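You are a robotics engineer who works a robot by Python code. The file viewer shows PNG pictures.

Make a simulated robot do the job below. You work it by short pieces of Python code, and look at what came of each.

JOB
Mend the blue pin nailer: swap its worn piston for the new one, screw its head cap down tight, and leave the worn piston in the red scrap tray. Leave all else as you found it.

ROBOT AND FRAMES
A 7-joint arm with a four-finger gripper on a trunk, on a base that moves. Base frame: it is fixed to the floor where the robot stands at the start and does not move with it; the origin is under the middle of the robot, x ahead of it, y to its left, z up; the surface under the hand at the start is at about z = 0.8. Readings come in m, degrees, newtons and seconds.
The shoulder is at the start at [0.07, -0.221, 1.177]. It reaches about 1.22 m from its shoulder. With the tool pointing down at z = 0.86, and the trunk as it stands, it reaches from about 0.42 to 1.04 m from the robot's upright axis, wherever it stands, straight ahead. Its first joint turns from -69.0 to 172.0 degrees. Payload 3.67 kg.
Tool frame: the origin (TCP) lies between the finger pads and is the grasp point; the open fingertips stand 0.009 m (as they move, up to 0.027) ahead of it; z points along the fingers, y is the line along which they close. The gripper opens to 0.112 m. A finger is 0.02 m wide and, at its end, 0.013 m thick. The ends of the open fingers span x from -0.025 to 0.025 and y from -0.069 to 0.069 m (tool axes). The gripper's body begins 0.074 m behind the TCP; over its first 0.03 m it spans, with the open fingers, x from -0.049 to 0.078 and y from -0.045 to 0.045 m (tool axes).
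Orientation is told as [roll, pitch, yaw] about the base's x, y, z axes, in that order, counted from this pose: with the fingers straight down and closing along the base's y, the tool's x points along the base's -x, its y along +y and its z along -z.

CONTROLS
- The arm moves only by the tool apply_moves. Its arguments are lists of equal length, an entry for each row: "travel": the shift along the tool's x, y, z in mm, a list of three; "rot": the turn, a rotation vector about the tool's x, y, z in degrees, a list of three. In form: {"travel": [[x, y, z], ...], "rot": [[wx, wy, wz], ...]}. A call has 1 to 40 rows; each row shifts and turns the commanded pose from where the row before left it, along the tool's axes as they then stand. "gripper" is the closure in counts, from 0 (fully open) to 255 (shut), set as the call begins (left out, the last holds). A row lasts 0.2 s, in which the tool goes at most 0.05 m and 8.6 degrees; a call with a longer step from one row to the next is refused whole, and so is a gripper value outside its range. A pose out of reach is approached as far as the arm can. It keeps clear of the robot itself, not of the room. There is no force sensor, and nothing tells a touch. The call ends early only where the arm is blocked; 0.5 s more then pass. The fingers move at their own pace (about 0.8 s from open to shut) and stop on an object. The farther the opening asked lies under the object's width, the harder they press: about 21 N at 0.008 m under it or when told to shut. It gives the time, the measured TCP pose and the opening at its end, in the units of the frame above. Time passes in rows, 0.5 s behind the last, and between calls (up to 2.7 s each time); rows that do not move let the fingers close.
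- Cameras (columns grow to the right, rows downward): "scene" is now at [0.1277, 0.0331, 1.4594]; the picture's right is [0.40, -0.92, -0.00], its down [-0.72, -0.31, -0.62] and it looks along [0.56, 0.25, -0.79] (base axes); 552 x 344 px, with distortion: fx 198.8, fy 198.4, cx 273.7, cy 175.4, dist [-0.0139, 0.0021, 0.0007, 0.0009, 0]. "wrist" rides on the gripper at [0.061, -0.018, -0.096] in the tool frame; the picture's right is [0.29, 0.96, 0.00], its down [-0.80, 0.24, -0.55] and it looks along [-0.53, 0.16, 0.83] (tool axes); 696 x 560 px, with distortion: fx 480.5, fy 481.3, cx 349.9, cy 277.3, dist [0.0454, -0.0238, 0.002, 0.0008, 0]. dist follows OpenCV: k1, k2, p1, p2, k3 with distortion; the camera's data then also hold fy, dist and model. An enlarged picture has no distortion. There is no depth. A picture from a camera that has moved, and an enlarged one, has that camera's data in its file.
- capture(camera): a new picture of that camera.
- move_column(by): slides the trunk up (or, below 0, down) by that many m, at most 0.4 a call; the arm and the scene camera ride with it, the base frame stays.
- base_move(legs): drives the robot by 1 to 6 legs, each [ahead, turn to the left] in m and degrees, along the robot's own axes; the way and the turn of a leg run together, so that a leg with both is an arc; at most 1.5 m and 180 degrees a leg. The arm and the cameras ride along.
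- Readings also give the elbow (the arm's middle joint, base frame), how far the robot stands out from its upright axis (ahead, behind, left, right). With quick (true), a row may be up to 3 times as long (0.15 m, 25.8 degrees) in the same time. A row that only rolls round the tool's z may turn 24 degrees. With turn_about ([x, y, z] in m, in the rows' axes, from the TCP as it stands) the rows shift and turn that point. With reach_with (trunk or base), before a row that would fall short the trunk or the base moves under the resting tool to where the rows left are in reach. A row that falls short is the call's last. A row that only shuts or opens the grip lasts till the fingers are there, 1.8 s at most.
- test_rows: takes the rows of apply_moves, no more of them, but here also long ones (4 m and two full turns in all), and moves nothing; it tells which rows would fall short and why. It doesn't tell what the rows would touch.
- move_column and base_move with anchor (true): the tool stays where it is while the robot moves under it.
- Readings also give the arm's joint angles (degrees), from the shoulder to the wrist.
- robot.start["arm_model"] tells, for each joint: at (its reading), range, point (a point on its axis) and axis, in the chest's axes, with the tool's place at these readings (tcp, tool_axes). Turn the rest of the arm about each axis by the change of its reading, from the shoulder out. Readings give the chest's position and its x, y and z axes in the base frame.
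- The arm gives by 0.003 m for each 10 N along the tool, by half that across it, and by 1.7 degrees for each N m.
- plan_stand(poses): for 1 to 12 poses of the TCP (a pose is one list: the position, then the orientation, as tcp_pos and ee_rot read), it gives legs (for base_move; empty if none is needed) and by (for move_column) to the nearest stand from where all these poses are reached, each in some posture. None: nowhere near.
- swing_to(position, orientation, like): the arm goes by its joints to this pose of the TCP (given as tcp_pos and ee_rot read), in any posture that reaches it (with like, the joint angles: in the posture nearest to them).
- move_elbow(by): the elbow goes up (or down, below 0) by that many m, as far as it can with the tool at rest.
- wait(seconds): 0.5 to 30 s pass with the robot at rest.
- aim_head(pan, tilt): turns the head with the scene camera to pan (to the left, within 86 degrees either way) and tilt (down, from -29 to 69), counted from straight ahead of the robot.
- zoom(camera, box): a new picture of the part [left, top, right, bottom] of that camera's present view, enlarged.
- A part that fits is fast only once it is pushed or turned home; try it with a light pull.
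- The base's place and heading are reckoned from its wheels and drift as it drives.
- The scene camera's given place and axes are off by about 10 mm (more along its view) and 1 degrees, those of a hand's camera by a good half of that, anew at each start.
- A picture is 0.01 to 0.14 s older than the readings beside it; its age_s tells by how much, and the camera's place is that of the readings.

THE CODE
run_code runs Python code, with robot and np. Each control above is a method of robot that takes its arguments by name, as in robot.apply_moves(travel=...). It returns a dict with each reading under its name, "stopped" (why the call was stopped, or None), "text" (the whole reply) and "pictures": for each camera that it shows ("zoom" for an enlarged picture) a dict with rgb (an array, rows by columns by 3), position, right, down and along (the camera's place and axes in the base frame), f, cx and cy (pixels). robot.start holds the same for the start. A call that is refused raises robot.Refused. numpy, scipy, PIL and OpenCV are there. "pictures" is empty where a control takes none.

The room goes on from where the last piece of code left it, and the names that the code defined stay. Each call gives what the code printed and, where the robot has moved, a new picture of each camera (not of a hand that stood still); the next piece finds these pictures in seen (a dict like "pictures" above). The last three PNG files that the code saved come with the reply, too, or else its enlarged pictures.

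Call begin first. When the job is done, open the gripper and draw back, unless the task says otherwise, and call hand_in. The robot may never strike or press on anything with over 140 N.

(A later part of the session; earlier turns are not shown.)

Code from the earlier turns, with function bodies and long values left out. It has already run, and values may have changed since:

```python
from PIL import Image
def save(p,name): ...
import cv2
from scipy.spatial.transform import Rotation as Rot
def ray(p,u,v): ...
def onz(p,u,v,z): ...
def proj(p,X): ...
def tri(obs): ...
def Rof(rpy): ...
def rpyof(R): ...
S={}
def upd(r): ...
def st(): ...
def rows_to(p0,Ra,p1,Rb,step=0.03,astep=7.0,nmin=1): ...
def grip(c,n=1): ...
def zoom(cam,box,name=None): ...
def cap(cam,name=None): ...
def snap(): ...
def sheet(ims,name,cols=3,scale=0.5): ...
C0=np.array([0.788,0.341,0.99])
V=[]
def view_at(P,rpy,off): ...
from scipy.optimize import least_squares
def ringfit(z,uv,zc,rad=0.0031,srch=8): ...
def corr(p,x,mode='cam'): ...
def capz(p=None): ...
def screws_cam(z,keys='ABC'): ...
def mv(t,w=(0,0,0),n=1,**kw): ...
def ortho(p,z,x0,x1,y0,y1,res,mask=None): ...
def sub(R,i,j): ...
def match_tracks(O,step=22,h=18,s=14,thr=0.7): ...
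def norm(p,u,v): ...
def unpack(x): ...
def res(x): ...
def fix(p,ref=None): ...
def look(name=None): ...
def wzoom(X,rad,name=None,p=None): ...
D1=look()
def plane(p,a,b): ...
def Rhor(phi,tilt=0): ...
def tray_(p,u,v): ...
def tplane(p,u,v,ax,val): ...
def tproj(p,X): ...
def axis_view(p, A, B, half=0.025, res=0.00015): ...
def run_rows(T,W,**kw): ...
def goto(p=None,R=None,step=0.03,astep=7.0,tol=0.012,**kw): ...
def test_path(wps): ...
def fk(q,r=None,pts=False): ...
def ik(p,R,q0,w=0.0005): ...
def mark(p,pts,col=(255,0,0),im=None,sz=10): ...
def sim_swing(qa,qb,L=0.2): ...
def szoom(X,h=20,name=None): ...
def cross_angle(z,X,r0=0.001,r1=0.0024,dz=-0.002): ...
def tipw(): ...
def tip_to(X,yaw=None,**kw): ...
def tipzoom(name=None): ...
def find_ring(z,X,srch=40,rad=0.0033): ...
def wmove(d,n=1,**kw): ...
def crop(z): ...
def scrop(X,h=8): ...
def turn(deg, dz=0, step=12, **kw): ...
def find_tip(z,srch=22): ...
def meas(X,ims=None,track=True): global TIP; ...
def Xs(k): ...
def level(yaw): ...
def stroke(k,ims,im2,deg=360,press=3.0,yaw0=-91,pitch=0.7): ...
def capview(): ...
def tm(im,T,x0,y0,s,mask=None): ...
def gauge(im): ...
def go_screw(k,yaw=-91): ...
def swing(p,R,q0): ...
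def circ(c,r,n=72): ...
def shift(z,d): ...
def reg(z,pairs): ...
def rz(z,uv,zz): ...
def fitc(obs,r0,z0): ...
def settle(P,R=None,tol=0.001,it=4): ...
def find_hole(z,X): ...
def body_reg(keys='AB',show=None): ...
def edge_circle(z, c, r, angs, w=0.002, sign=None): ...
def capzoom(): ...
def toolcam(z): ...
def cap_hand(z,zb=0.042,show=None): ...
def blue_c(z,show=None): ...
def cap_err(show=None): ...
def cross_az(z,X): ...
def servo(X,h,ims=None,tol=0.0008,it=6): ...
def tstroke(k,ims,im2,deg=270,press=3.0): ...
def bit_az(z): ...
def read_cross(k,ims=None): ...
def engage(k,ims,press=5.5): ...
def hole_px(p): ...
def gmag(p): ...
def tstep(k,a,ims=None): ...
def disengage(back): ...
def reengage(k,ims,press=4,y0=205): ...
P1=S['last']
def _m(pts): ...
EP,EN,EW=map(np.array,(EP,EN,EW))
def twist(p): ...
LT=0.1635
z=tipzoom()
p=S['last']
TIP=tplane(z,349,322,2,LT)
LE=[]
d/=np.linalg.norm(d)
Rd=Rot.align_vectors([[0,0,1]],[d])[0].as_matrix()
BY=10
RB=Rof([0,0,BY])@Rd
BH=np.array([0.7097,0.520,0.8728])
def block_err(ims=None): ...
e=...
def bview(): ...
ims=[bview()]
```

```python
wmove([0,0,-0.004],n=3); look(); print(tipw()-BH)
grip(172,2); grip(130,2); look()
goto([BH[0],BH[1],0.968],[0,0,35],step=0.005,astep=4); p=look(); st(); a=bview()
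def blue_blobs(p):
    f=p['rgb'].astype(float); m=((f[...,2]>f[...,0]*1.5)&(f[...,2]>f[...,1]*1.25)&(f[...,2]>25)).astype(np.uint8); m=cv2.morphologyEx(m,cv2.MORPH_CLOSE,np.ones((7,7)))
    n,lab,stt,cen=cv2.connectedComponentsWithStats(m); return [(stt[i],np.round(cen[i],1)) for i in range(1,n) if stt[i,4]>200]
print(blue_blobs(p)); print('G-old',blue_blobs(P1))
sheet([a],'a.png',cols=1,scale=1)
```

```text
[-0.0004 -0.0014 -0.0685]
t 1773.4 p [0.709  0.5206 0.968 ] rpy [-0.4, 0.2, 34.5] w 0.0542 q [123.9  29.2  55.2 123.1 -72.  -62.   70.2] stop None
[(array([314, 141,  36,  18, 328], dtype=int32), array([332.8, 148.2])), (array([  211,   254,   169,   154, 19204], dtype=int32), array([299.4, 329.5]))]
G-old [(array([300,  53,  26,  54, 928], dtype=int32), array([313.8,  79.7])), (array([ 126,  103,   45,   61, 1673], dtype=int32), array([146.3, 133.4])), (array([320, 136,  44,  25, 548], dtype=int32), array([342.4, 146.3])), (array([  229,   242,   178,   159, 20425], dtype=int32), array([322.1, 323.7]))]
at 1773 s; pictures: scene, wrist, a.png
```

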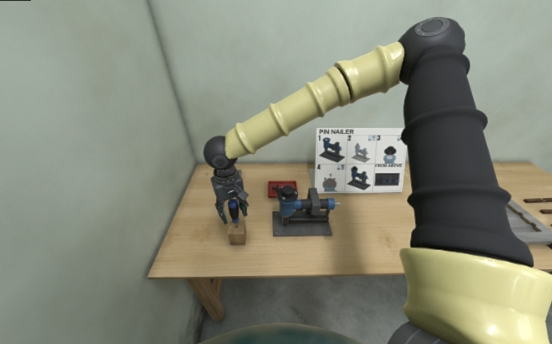

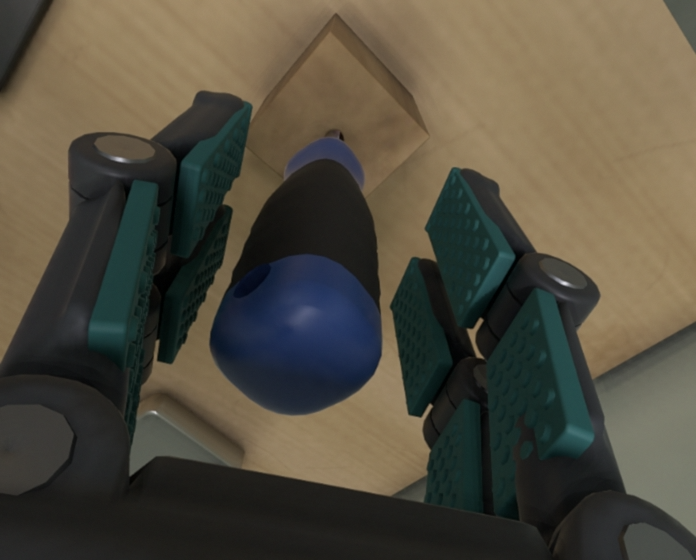

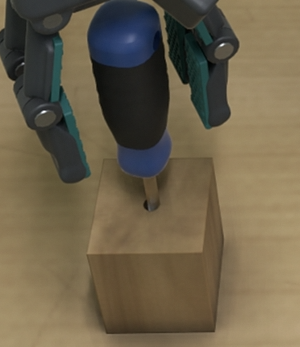

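```python
hc=tplane(p,296,334,2,-0.030); print(hc, tplane(p,320,325,2,-0.029), tplane(p,326,317,2,-0.025))
mv([(hc[0]-0.0025)*1000*0.8,-1.0,0],n=2); p=look()
grip(165,2); grip(255,3); p=look(); st(); a=bview(); im1=p['rgb']
LT=round(p['tcp'][2]-(BH[2]-0.0685),4); print(LT)
wmove([0,0,0.03],n=10); look(); b=bview(); wmove([0,0,0.06],n=12); look(); c=bview()
tip_to([0.72,0.46,1.04],60); z=tipzoom(); TIP=np.array([0,0,LT]); uv,s=find_tip(z,45); TIP=tplane(z,*uv,2,LT); print(uv,s,TIP)
im=z['rgb'].copy()
for u,v in (uv+EP)[::3]: im[int(round(v)),int(round(u))]=(255,0,0)
sheet([a,b,c,cv2.resize(im[int(uv[1])-45:int(uv[1])+70,int(uv[0])-50:int(uv[0])+50],None,fx=3,fy=3)],'a.png',cols=4,scale=1)
```

```text
[ 0.0008 -0.0054 -0.03  ] [ 0.0036 -0.0014 -0.029 ] [ 0.0027 -0.0001 -0.025 ]
t 1776.9 p [0.7122 0.5211 0.9689] rpy [-0.3, 0.2, 34.4] w 0.0305 q [124.   29.3  55.1 122.7 -71.7 -62.1  69.6] stop None
0.1646
[377.823  262.1574] 0.4522365027422581 [0.0018 0.0016 0.1646]
at 1785 s; pictures: scene, wrist, a.png
```

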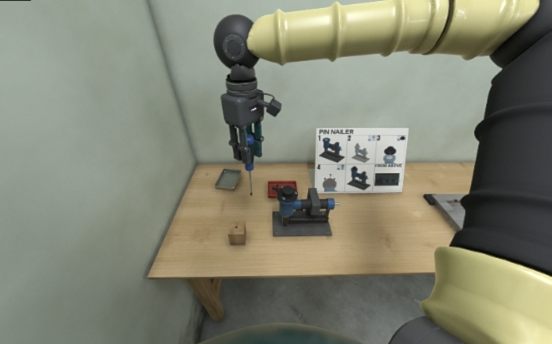

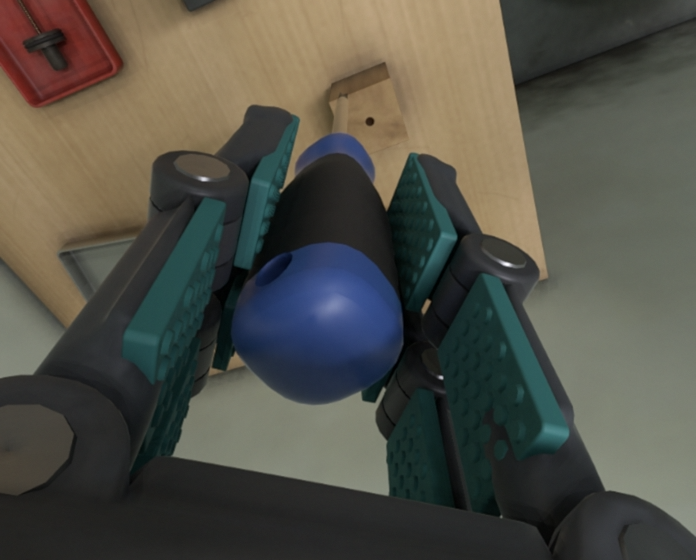

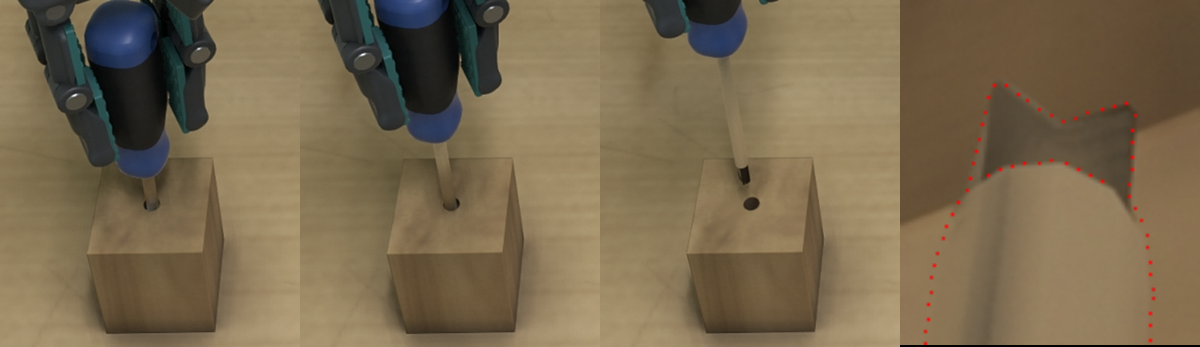

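```python
WING=50.5; tip_to([0.76,0.40,1.05],120)
HT=gmag(S['last'])[245:292,250:298].copy()
def twist(p):
    d,m=tm(gmag(p),HT,250,245,22); return np.round(d,1),round(float(m),2)
def to_stop(k,y0=150,maxlag=1.25):
    ims=[]; go_screw(k,y0); az0=reengage(k,ims,y0=y0); h0=twist(S['last'])[0]
    for i in range(12):
        lag=tstep(k,4,ims); h=twist(S['last'])[0]
        if lag>maxlag or np.linalg.norm(h-h0)>7: break
    turn(3,step=3); wmove([0,0,0.024],n=6); look(); turn(S['tot'],step=6); look(); az=read_cross(k,ims); print(k,'cross',round(az0,1),'->',round(az,1)); return ims
ims=to_stop('A'); sheet(ims,'a.png',cols=6,scale=1)
```

```text
servo [0.4, -0.2, -15.5] 3 [1.83 0.69] TIP [1.7 1.5]
cross 32.7 yaw 162.2
  servo [0.4, -0.4, -5.0] 4 [1.3  0.68] TIP [1.6 1.5]
 seat [0.6 0.1 1.5] [1.56 0.66]
 pressed [0.7 0.2 1.9] [1.5  0.65]
A 4 lag -0.02 tipz -0.9 w 0.0305 hole (array([-0.4,  0.6]), 0.75) j7 -71.2
A 8 lag 0.93 tipz -1.2 w 0.0305 hole (array([-1.1,  1. ]), 0.73) j7 -68.1
A 12 lag 1.15 tipz -1.7 w 0.0305 hole (array([-7.8,  6. ]), 0.57) j7 -64.4
  servo [-0.3, -0.4, -16.8] 1 [1.81 0.68] TIP [2.  1.1]
A cross 32.7 -> 32.7
at 1811 s; pictures: scene, wrist, a.png
```

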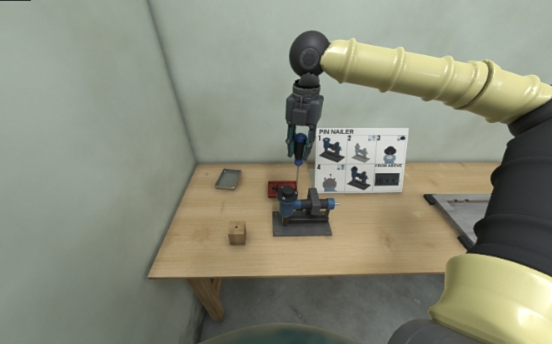

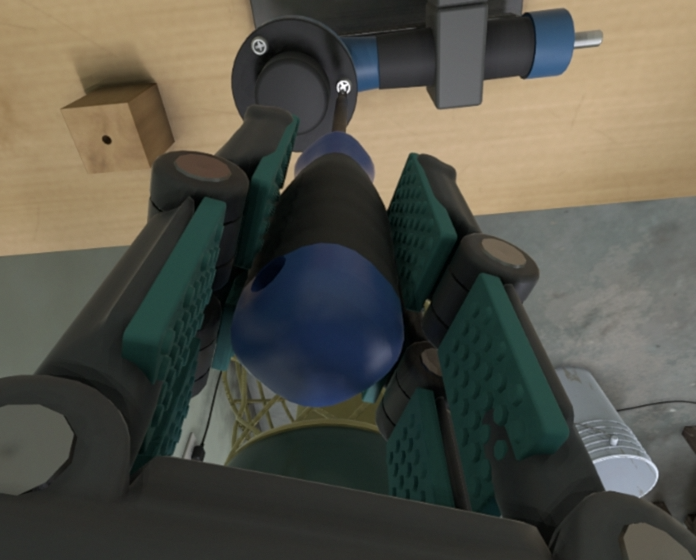

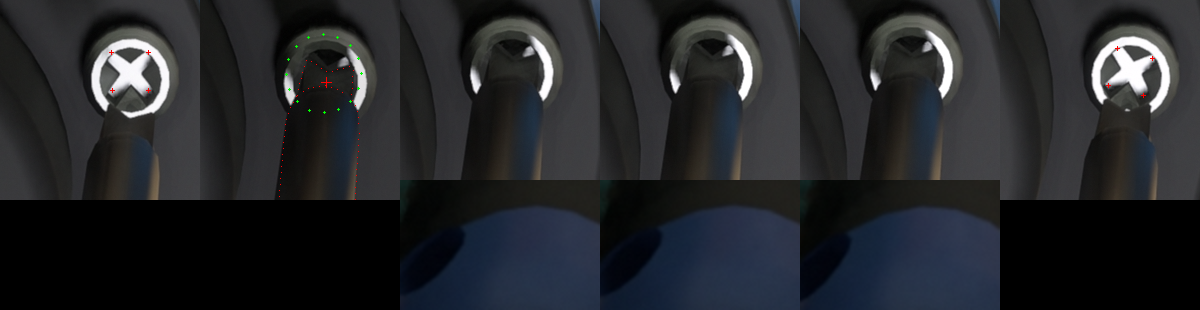

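```python
WING=55; LT=LT+0.001; TIP[2]=LT
ims=to_stop('B',maxlag=1.15); sheet(ims,'a.png',cols=6,scale=1)
```

```text
servo [0.4, -0.2, -17.4] 2 [1.99 0.75] TIP [1.9 1.1]
cross 29.3 yaw 154.3
  servo [-0.2, -0.5, -3.9] 5 [1.44 0.79] TIP [1.8 1.1]
 seat [ 0.3 -0.2  2.5] [1.53 0.71]
 pressed [0.3 0.2 3.1] [1.54 0.7 ]
B 4 lag 0.06 tipz -3.0 w 0.0305 hole (array([-5.2,  3.8]), 0.56) j7 -57.6
B 8 lag 1.02 tipz -2.7 w 0.0305 hole (array([-6.5,  5.8]), 0.53) j7 -55.0
B 12 lag 0.5 tipz -3.0 w 0.0305 hole (array([  6.1, -12.4]), 0.46) j7 -50.4
  servo [-0.7, 0.0, -16.7] 1 [1.87 0.65] TIP [1.7 1. ]
B cross 29.3 -> 29.5
at 1834 s; pictures: scene, wrist, a.png
```

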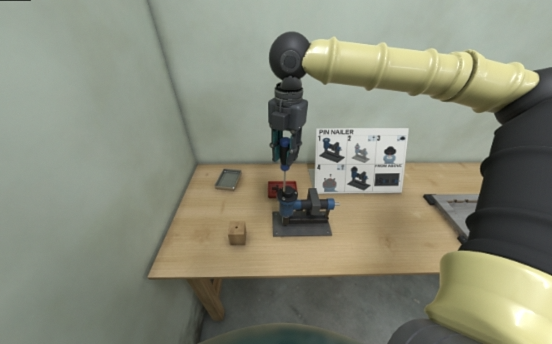

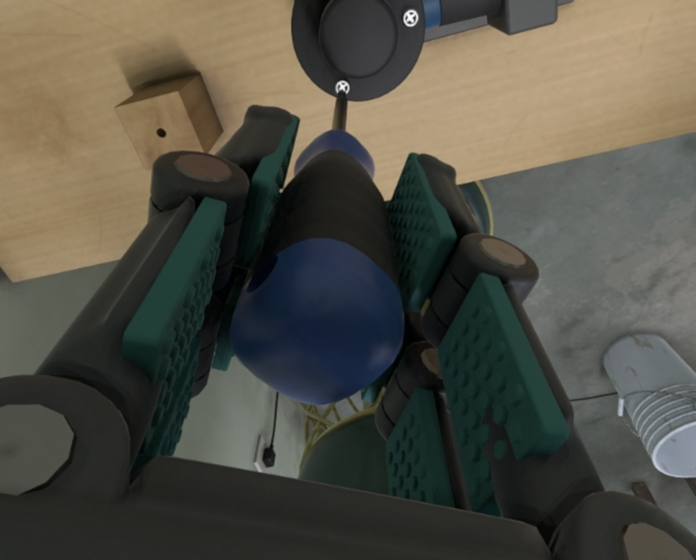

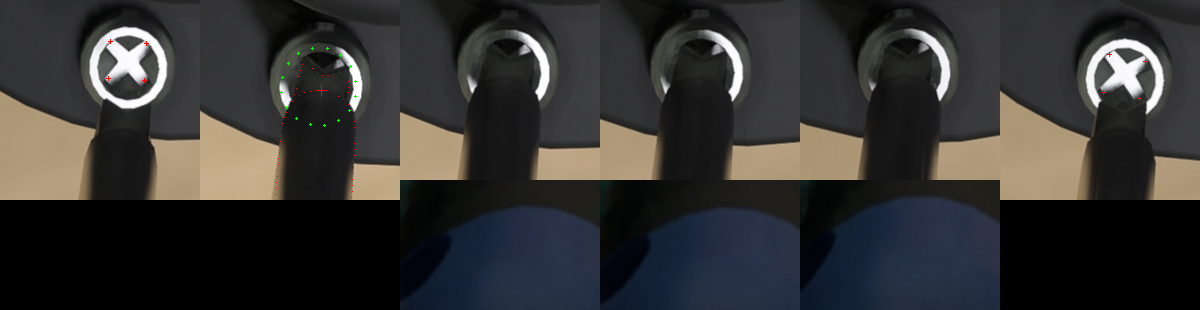

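```python
wmove([0,0,0.03],n=3); look(); cvF=None
tip_to([0.72,0.46,1.04],60); z=tipzoom(); p=S['last']; uv,s=find_tip(z,30); TIP=tplane(z,*uv,2,LT); hc=tplane(p,318,321,2,LT-0.194); print(TIP,s,hc)
cvF=capview()
d=TIP-hc; d/=np.linalg.norm(d); print(d)
Rd=Rot.align_vectors([[0,0,1]],[d])[0].as_matrix(); RB=Rof([0,0,0])@Rd
goto(BH+[0,0,0.16]-RB@TIP,RB); goto(BH+[0,0,0.025]-RB@TIP,RB,step=0.015)
ims=[]; e=block_err(ims)
for k in range(6):
    wmove([e[0]*0.75,e[1]*0.75,e[2]+0.012],n=3); e=block_err()
    if np.hypot(*e[:2])<0.0007: break
block_err(ims); st()
sheet(ims+[cvF['rgb'][40:340,90:420]],'a.png',cols=3,scale=1)
```

```text
[0.0019 0.0007 0.1656] 0.5818424465141584 [ 0.0039 -0.0019 -0.0284]
[-0.0104  0.0137  0.9999]
err [  2.    3.7 -28. ] r 3.75
err [ -0.2  -0.4 -10.5] r 3.75
err [ -0.1  -0.4 -10.5] r 3.74
t 1846.5 p [0.7123 0.5214 1.0489] rpy [-0.9, 0.7, -0.3] w 0.0305 q [135.3  27.   51.4 120.9 -58.4 -61.7  96.3] stop None
at 1846 s; pictures: scene, wrist, a.png
```

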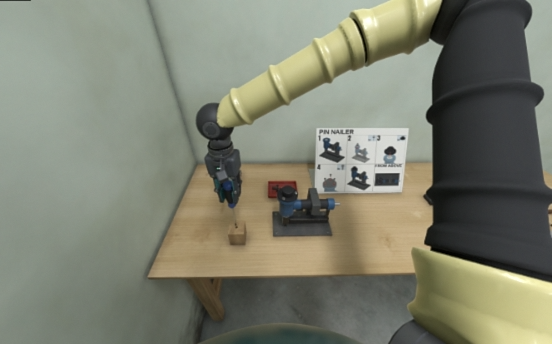

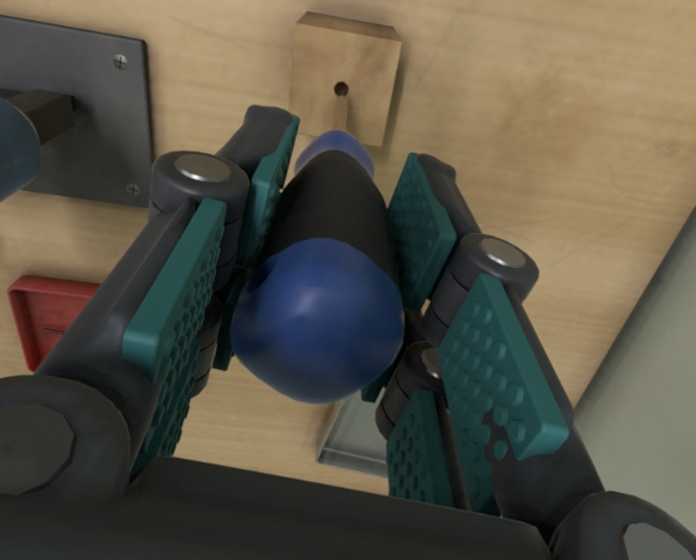

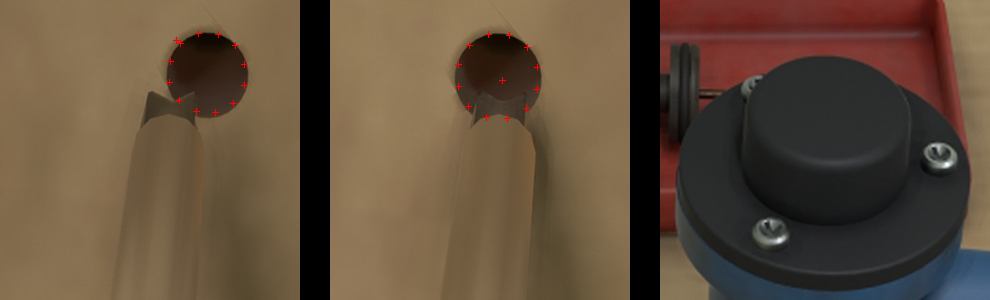

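```python
wmove([0,0,-0.02],n=10); look(); ims=[bview()]; print(tipw()-BH)
assert (tipw()-BH)[2]<-0.006
wmove([0,0,-0.03],n=10); look(); print(tipw()-BH)
wmove([0,0,-0.0695-(tipw()-BH)[2]],n=12); look(); ims.append(bview()); print(tipw()-BH)
grip(172,2); grip(130,2); look()
goto([BH[0],BH[1],1.0015],[0,0,45],step=0.005,astep=4); p=look(); st(); ims.append(bview())
print(blue_blobs(p))
sheet(ims,'a.png',cols=3,scale=1)
```

```text
[ 0.      0.0005 -0.0051]
Traceback (most recent call last):
  File "code127", line 2, in <module>
    assert (tipw()-BH)[2]<-0.006
           ^^^^^^^^^^^^^^^^^^^^^
AssertionError
at 1849 s; pictures: scene, wrist, 3237_zoom.png
```

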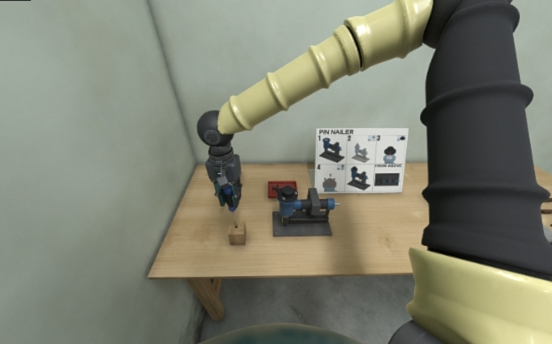

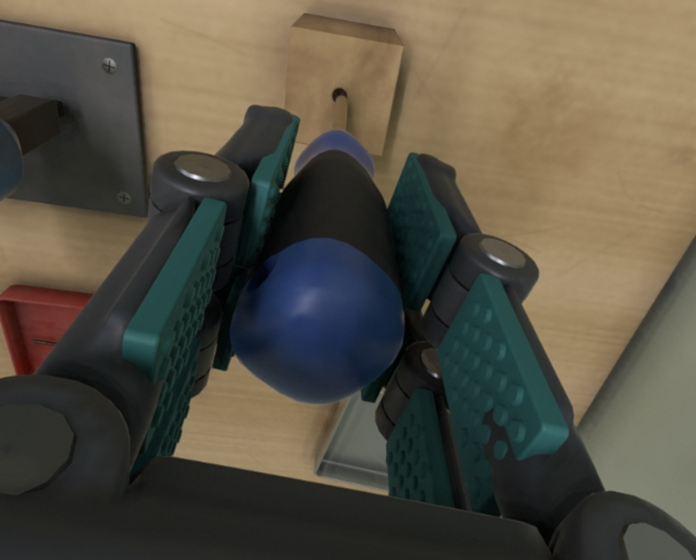

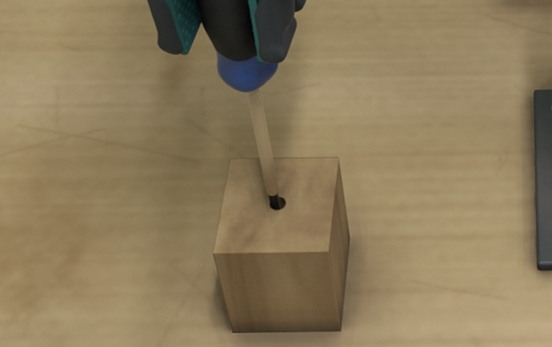

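```python
z=tipzoom(); print(tipw()-BH); a=szoom(BH+[0,0,0.005],8)
sheet([z['rgb'][150:450,230:530],a['rgb']],'a.png',cols=2,scale=1)
```

```text
[ 0.      0.0005 -0.0051]
at 1850 s; pictures: scene, wrist, a.png
```

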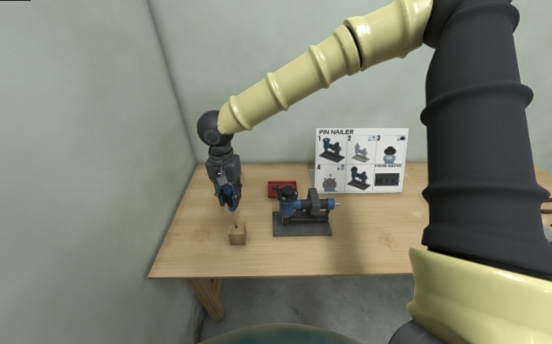

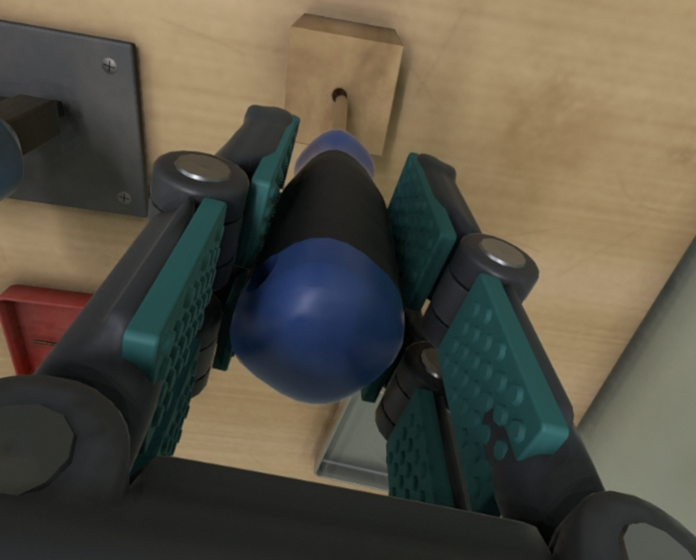

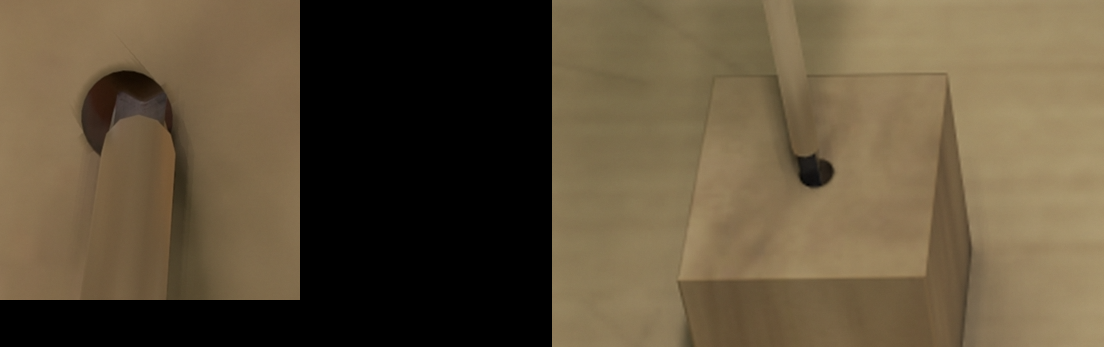

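```python
wmove([0,0,0.006],n=3); wmove([0,-0.0014,0],n=2); z=tipzoom(); ims=[z['rgb'][150:450,230:530]]; print(tipw()-BH)
wmove([0,0,-0.009],n=6); z=tipzoom(); ims.append(z['rgb'][150:450,230:530]); print(tipw()-BH); ims.append(bview()[:300])
sheet(ims,'a.png',cols=3,scale=1)
```

```text
[ 0.0006 -0.0002 -0.0047]
[ 0.0004  0.0002 -0.0126]
at 1854 s; pictures: scene, wrist, a.png
```

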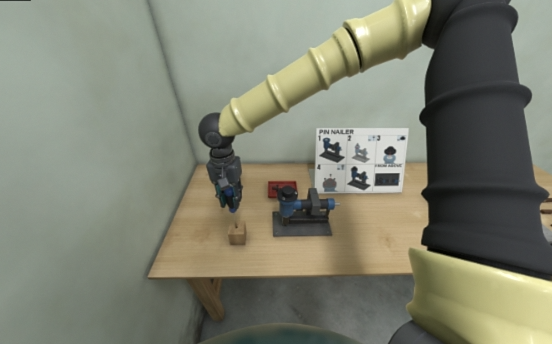

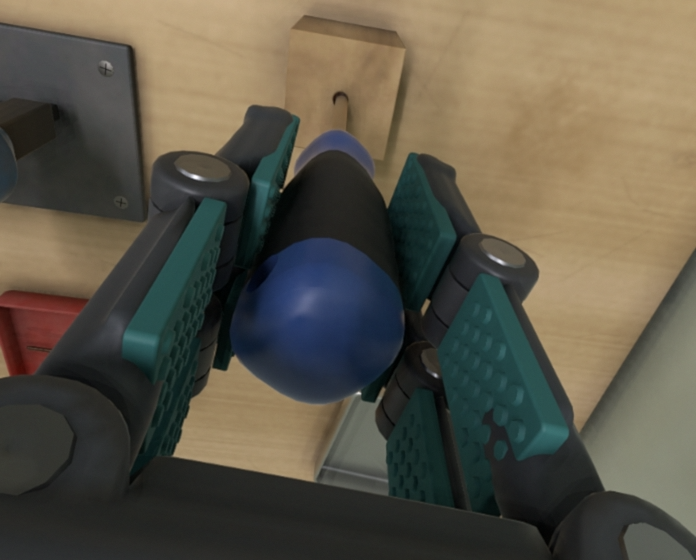

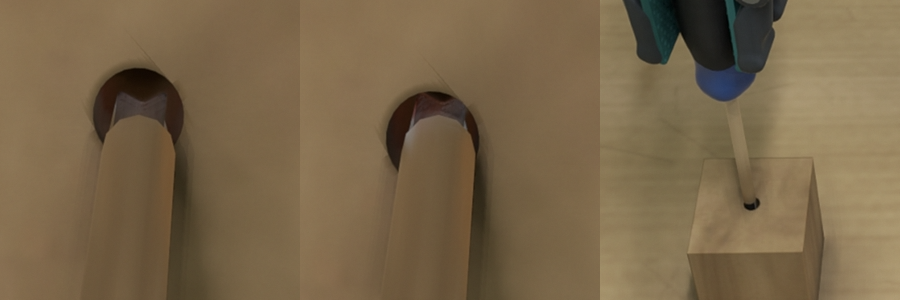

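```python
wmove([0,-0.0003,-0.008],n=5); look(); print(tipw()-BH); assert (tipw()-BH)[2]<-0.018
wmove([0,0,-0.025],n=10); look(); print(tipw()-BH); assert (tipw()-BH)[2]<-0.041
wmove([0,0,-0.069-(tipw()-BH)[2]],n=10); look(); ims=[bview()]; print(tipw()-BH)
grip(172,2); grip(130,2); look()
goto([BH[0],BH[1],1.0015],[0,0,45],step=0.005,astep=4); p=look(); st(); ims.append(bview())
print(blue_blobs(p))
sheet(ims,'a.png',cols=3,scale=1)
```

```text
[-0.0004 -0.001  -0.0199]
[ 0.0006 -0.0008 -0.0454]
[ 0.0006 -0.0017 -0.069 ]
t 1866.7 p [0.7087 0.5222 1.    ] rpy [0.0, 0.4, 44.7] w 0.0549 q [127.9  28.8  54.5 122.5 -67.1 -62.   57.2] stop None
[(array([308, 120,  47,  13, 345], dtype=int32), array([333.1, 125.4])), (array([  259,   198,   123,   120, 12160], dtype=int32), array([320.9, 258.9]))]
at 1867 s; pictures: scene, wrist, a.png
```

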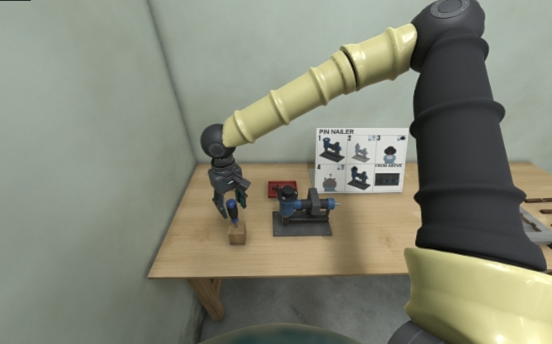

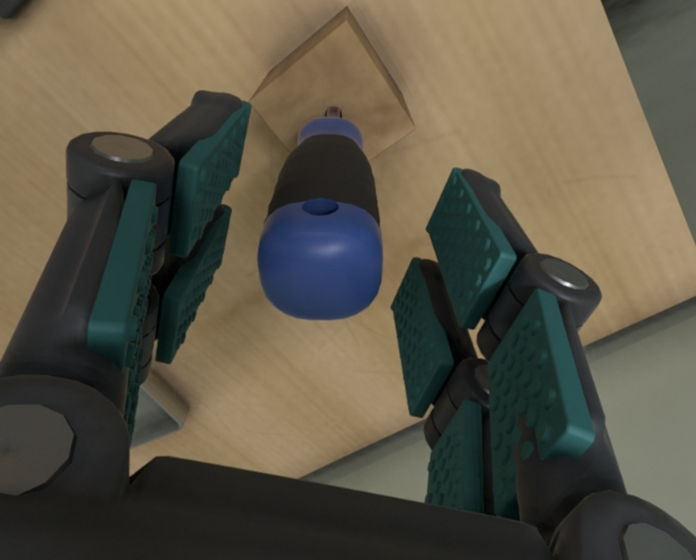

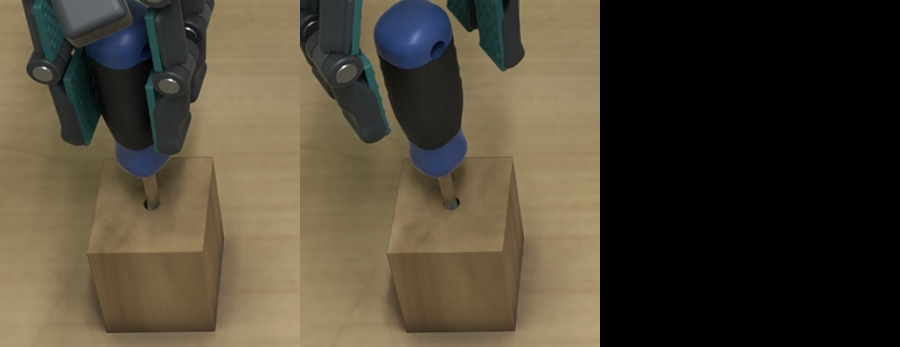

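```python
mv([0,0,0],[0,0,-5]); grip(165,2); grip(215,3); p=look(); st(); ims=[bview()]
wmove([0,0,0.03],n=10); look(); ims.append(bview()); wmove([0,0,0.06],n=12); look(); ims.append(bview())
goto([0.72,0.50,1.26],[0,0,60]); LT=0.196
r=upd(robot.move_column(by=0.18,anchor=True)); look()
goto([0.79,0.30,1.26],[0,0,80]); goto([0.80,0.10,1.25],[0,0,100]); goto([0.80,-0.04,1.18],[0,0,100]); p=look(); st()
q,e=ik(np.array([0.76,-0.15,1.11]),Rhor(8,58),np.array([5,140,113,135,-39,12,162.])); print(np.round(sim_swing(S['q'],q,0.2)[::2],2))
sheet(ims,'a.png',cols=3,scale=1)
```

```text
t 1869.6 p [0.7096 0.5209 1.0007] rpy [-0.1, 0.2, 50.0] w 0.0323 q [127.4  29.3  55.2 122.7 -67.9 -62.7  52.5] stop None
t 1888.3 p [ 0.8031 -0.0413  1.1807] rpy [0.0, -0.3, 100.4] w 0.0323 q [ 135.8  107.2   60.3  126.8  -91.1 -108.9  -53. ] stop None
[[ 0.8  -0.04  1.18  0.8  -0.04  0.98  0.47 -0.35  1.25]
 [ 0.75 -0.02  1.1   0.74  0.04  0.91  0.38 -0.37  1.27]
 [ 0.72 -0.04  1.07  0.72  0.06  0.89  0.3  -0.38  1.37]
 [ 0.71 -0.08  1.07  0.75  0.02  0.9   0.28 -0.36  1.5 ]
 [ 0.72 -0.12  1.09  0.8  -0.06  0.92  0.33 -0.29  1.64]
 [ 0.76 -0.15  1.11  0.86 -0.14  0.94  0.44 -0.19  1.73]]
at 1888 s; pictures: scene, wrist, a.png
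```

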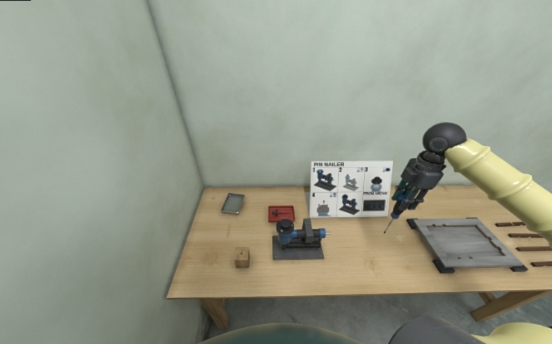

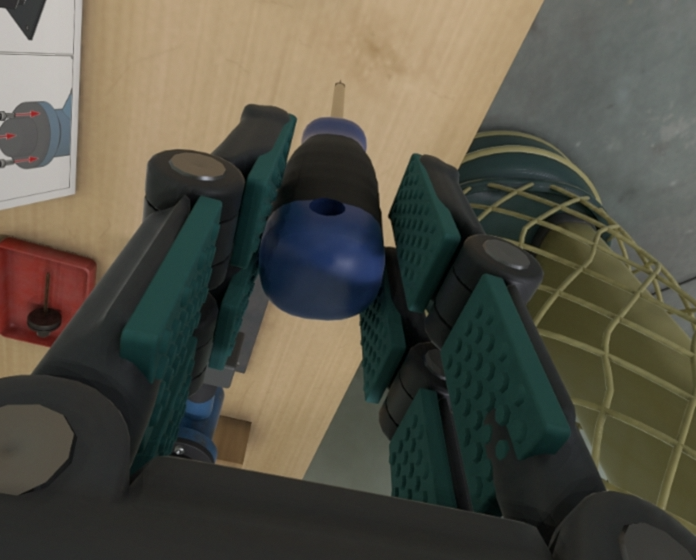

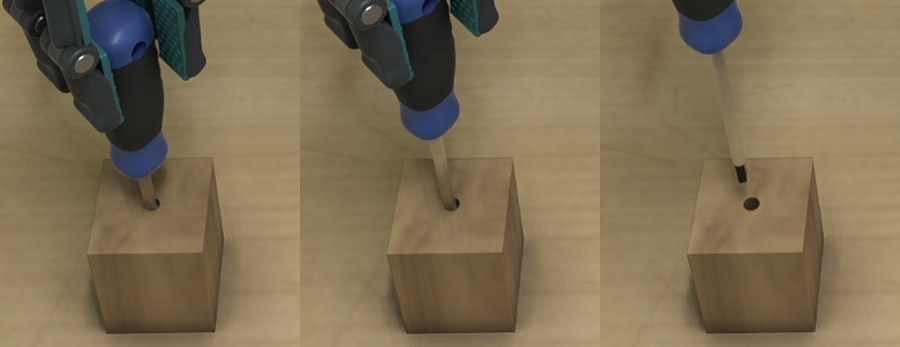

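```python
swing([0.76,-0.15,1.11],Rhor(8,58),[5,140,113,135,-39,12,162]); robot.aim_head(pan=-45,tilt=50)
goto([0.72,-0.15,1.0],Rhor(8.2,30)); goto([0.627,-0.107,0.87],Rhor(8.2,4.1),step=0.02); look(); st()
goto([0.627,-0.107,0.838],Rhor(8.2,4.1),step=0.008); look(); st()
goto([0.627,-0.107,0.8195],Rhor(8.2,4.1),step=0.004); p=look(); st(); im0=p['rgb']
grip(165,2); p=look(); st()
z=szoom([0.72,-0.095,0.81],25); sheet([im0,z['rgb']],'a.png',cols=2,scale=0.8)
```

```text
t 1897.7 p [ 0.761  -0.149   1.1103] rpy [-0.2, 32.0, -171.9] w 0.0323 q [  8.9 141.6 112.8 135.9 -33.1   8.3 155.4] stop None
elbow [0.4274, -0.1958, 1.7279] wanted [  7. 142. 113. 136. -39.  10. 162.]
t 1903.9 p [ 0.6269 -0.1056  0.8697] rpy [2.4, 85.7, -169.4] w 0.0323 q [ 43.8  89.6  41.1 123.  -76.5  99.5 149. ] stop None
t 1906.4 p [ 0.6265 -0.1062  0.8394] rpy [-0.1, 86.1, -172.0] w 0.0323 q [ 42.9  84.5  39.8 119.4 -74.  103.5 150.5] stop None
t 1908.2 p [ 0.6283 -0.1068  0.8202] rpy [-0.8, 86.8, -172.8] w 0.0323 q [ 39.2  81.9  42.8 116.7 -72.9 105.2 151.5] stop None
t 1909.4 p [ 0.629  -0.1075  0.8189] rpy [-3.4, 85.8, -174.9] w 0.0397 q [ 39.4  82.3  42.7 116.8 -73.  104.2 151.8] stop None
at 1909 s; pictures: scene, wrist, a.png
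```

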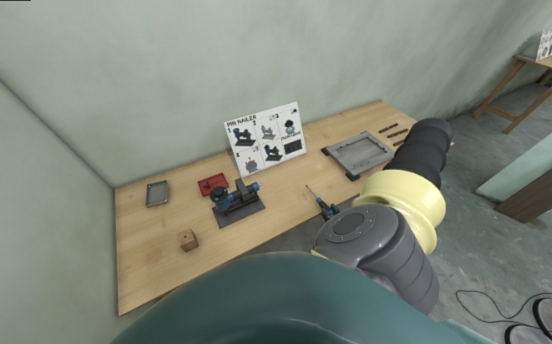

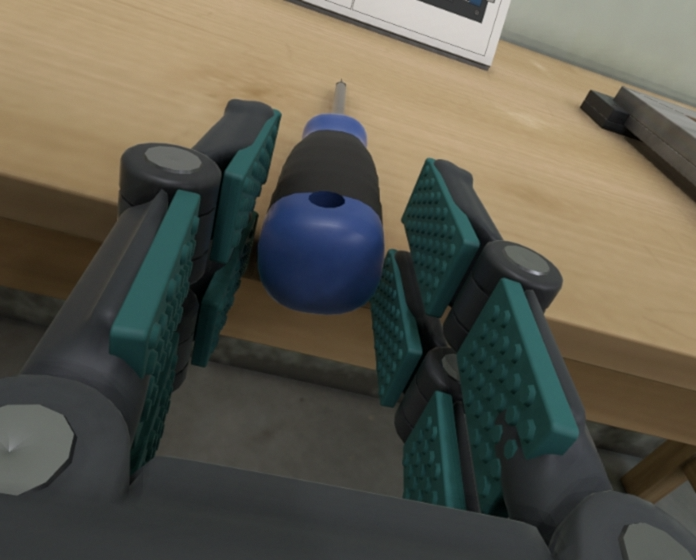

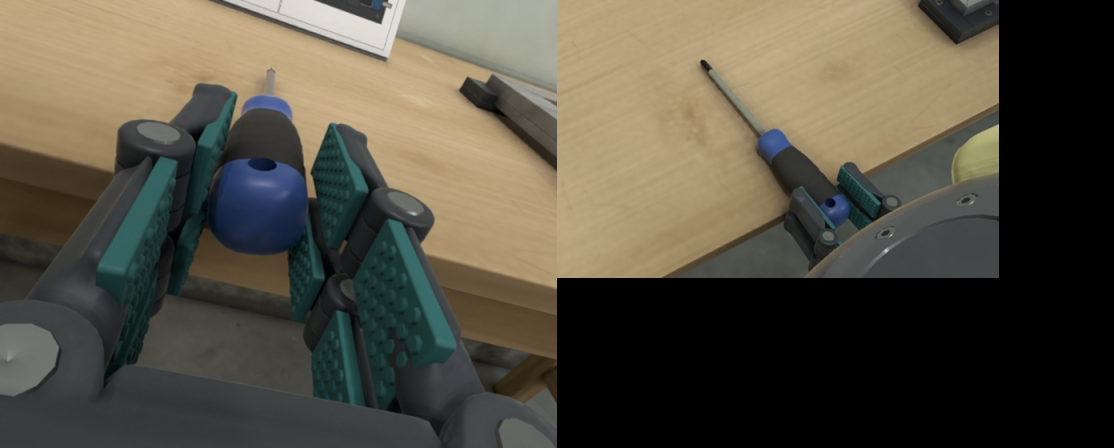

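```python
grip(130); mv([2,0,-25],n=3); goto([0.57,-0.116,0.87],Rhor(8.2,7.5),step=0.02)
goto([0.60,-0.14,0.95],Rhor(8.2,20)); goto([0.72,-0.15,1.02],Rhor(8,30)); goto([0.76,-0.15,1.09],Rhor(8,58)); st()
swing([0.74,-0.12,1.08],[0,0,188.2],[103,121,71,130,-100,-89,-153])
goto([0.69,-0.098,0.95],[0,0,188.2]); L1=look(); st()
im,_,_,_=ortho(L1,0.817,0.59,0.76,-0.16,-0.04,0.00025); Image.fromarray(im).save('a.png')
```

```text
t 1918.1 p [ 0.7587 -0.1518  1.0909] rpy [0.0, 31.8, -172.0] w 0.0548 q [  8.9 139.  112.2 135.6 -24.1   9.9 145.4] stop None
t 1926.4 p [ 0.7415 -0.1198  1.0807] rpy [0.0, 0.0, -171.8] w 0.0548 q [ 102.   117.9   77.   129.9  -95.9  -91.9 -151.2] stop None
elbow [0.335, -0.3785, 1.2918] wanted [ 105.  118.   75.  130.  -97.  -93. -151.]
t 1928.9 p [ 0.69   -0.1     0.9493] rpy [0.0, 0.0, -171.8] w 0.0548 q [  99.1  119.5   59.9  132.7 -108.9  -77.2 -147. ] stop None
at 1929 s; pictures: scene, wrist, a.png
```

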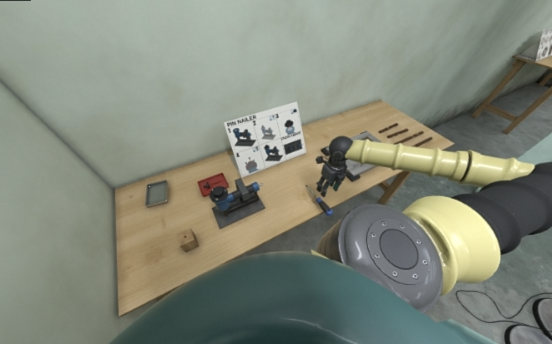

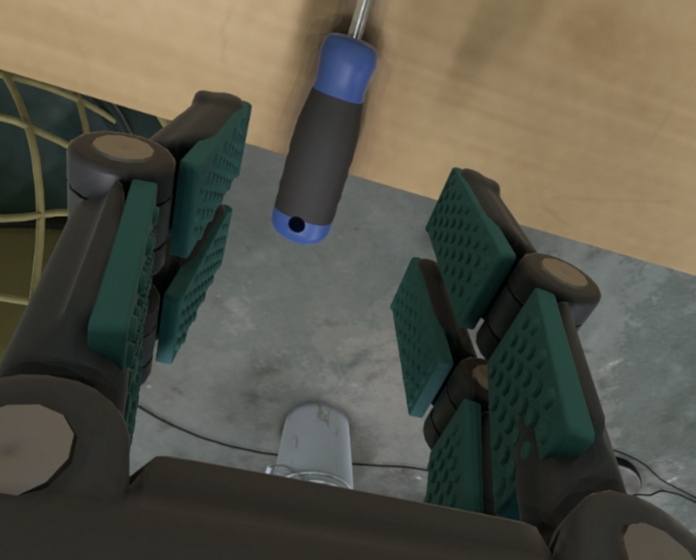

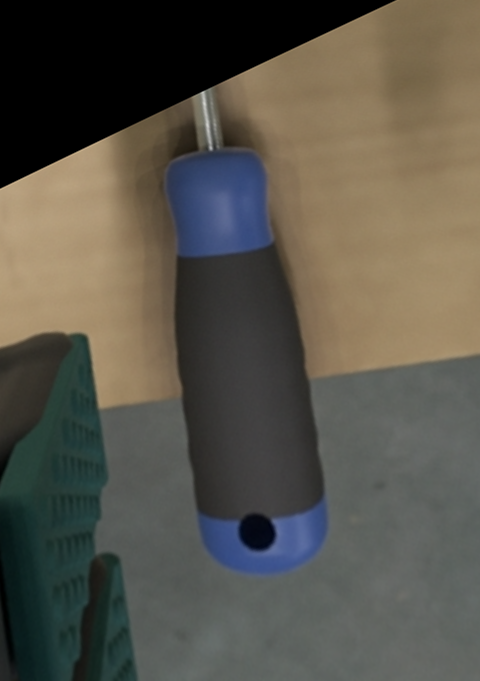

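```python
goto([0.6665,-0.1005,0.87],[0,0,187.8],step=0.015); look(); goto([0.6665,-0.1005,0.831],[0,0,187.8],step=0.008); p=look(); st()
grip(165,2); grip(208,3); p=look(); st(); ZG=p['tcp'][2]; save(p,'a.png')
assert 0.029<S['w']<0.036
wmove([0,0,0.015],n=3); goto([0.69,-0.1,0.93]); goto([0.75,-0.08,1.08],[0,0,180]); goto([0.77,0.12,1.13],[0,0,140]); goto([0.76,0.40,1.13],[0,0,100]); look(); st()
r=upd(robot.move_column(by=-0.18,anchor=True)); look(); robot.aim_head(pan=5,tilt=42)
goto([0.76,0.62,1.08],[0,0,87.2]); goto([0.772,0.70,0.93],[0,0,87.2],step=0.02); look(); st()
```

```text
t 1932.9 p [ 0.666  -0.1002  0.8328] rpy [0.1, -0.2, -172.3] w 0.0548 q [ 100.3  115.3   41.8  127.1 -119.5  -63.3 -142.2] stop None
t 1935.1 p [ 0.666  -0.101   0.8323] rpy [0.0, -0.2, -172.3] w 0.0333 q [ 100.3  115.2   41.8  127.  -119.3  -63.2 -142.2] stop None
t 1943.8 p [0.7607 0.3988 1.1318] rpy [0.3, 0.0, 100.2] w 0.0333 q [105.3  52.4  73.9 127.6 -84.8 -81.3  -2.1] stop None
t 1953.9 p [0.774  0.7009 0.9312] rpy [-0.2, -0.1, 87.4] w 0.0333 q [101.6  17.7  74.4  97.  -80.3 -76.9  13.8] stop None
at 1954 s; pictures: scene, wrist, a.png
```

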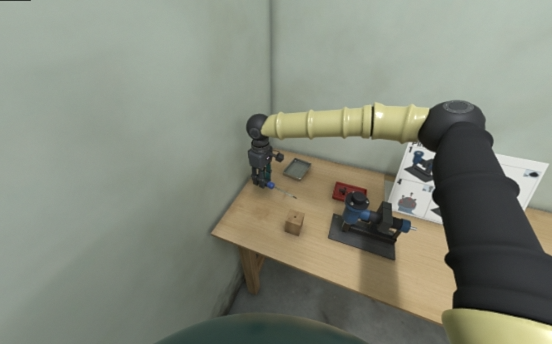

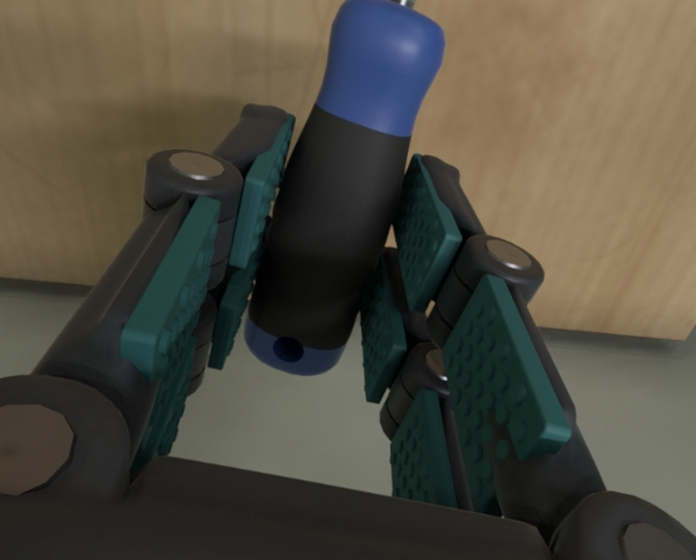

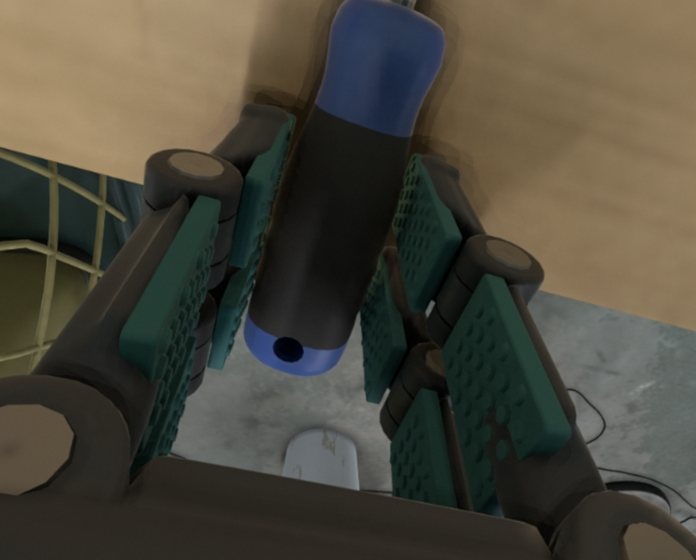

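```python
goto([0.7738,0.738,0.86],[0,0,87.2],step=0.012); look(); goto([0.7738,0.739,0.8315],[0,0,87.2],step=0.005); look(); st()
grip(163,2); grip(130,2); wmove([0,0,0.03],n=4); goto([0.775,0.70,0.93]); goto([0.78,0.60,1.0],[0,0,75]); D9=look(); st()
i1=ortho(D1,0.813,0.72,0.83,0.55,0.85,0.0004)[0]; i2=ortho(D9,0.813,0.72,0.83,0.55,0.85,0.0004)[0]
sheet([i1,i2],'a.png',cols=1,scale=1)
```

```text
t 1958.1 p [0.7743 0.7393 0.8327] rpy [0.1, 0.0, 87.1] w 0.0333 q [ 95.6  12.5  70.8  90.7 -84.3 -72.   13.8] stop None
t 1964.3 p [0.7797 0.5998 0.9992] rpy [0.2, 0.3, 75.1] w 0.0554 q [109.2  28.5  73.3 107.7 -75.7 -78.5  24.6] stop None
at 1964 s; pictures: scene, wrist, a.png
```

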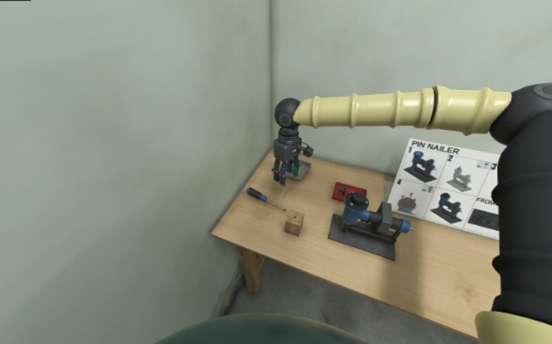

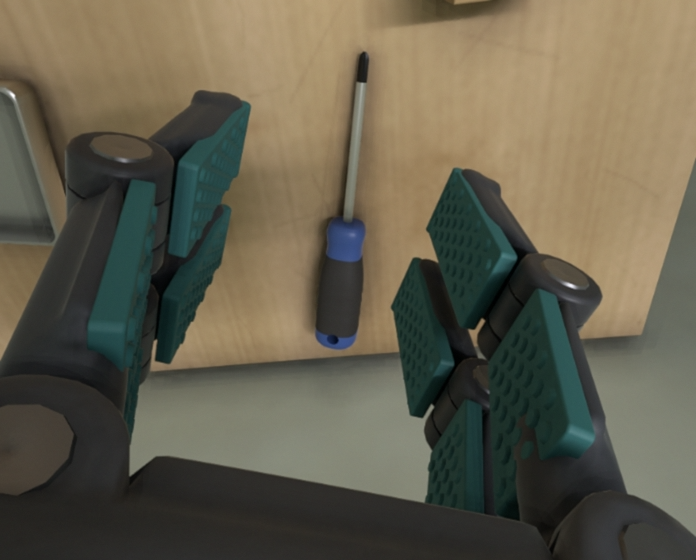

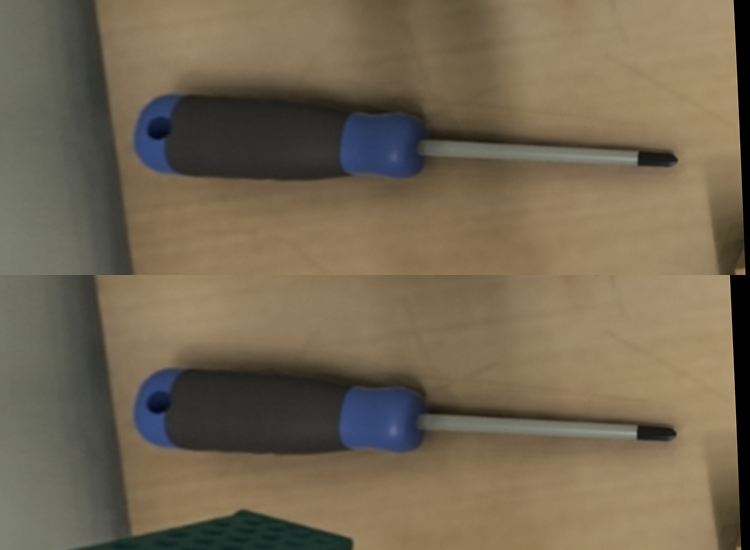

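```python
grip(0); goto([0.77,0.50,1.13],[0,0,60]); ims=[]
for i,(rpy,off) in [(10,([0,-15,20],[-0.04,0.02,0.13])),(1,([0,0,170],[-0.02,0,0.10]))]:
    view_at(C0,rpy,off); p=snap(); u,v=proj(p,C0)[0]; d=np.linalg.norm(C0-p['position']); h=480*0.048/d
    z=zoom('wrist',[max(0,u-h*1.24),max(0,v-h),u+h*1.24,v+h]); ims+= [V[i][1]['rgb'],z['rgb']]
goto([0.78,0.36,1.16],[0,0,90]); goto([0.76,0.40,1.25],[0,0,24]); look(); st(); robot.aim_head(pan=-20,tilt=40)
sheet(ims,'a.png',cols=2,scale=0.85); szoom([0.88,0.45,0.85],45,'b.png')
```

```text
t 1980.1 p [0.7597 0.3989 1.2498] rpy [-0.1, 0.1, 24.0] w 0.1121 q [139.7  46.9  67.6 116.1 -54.1 -90.8  63.1] stop None
at 1981 s; pictures: scene, wrist, a.png, b.png
```

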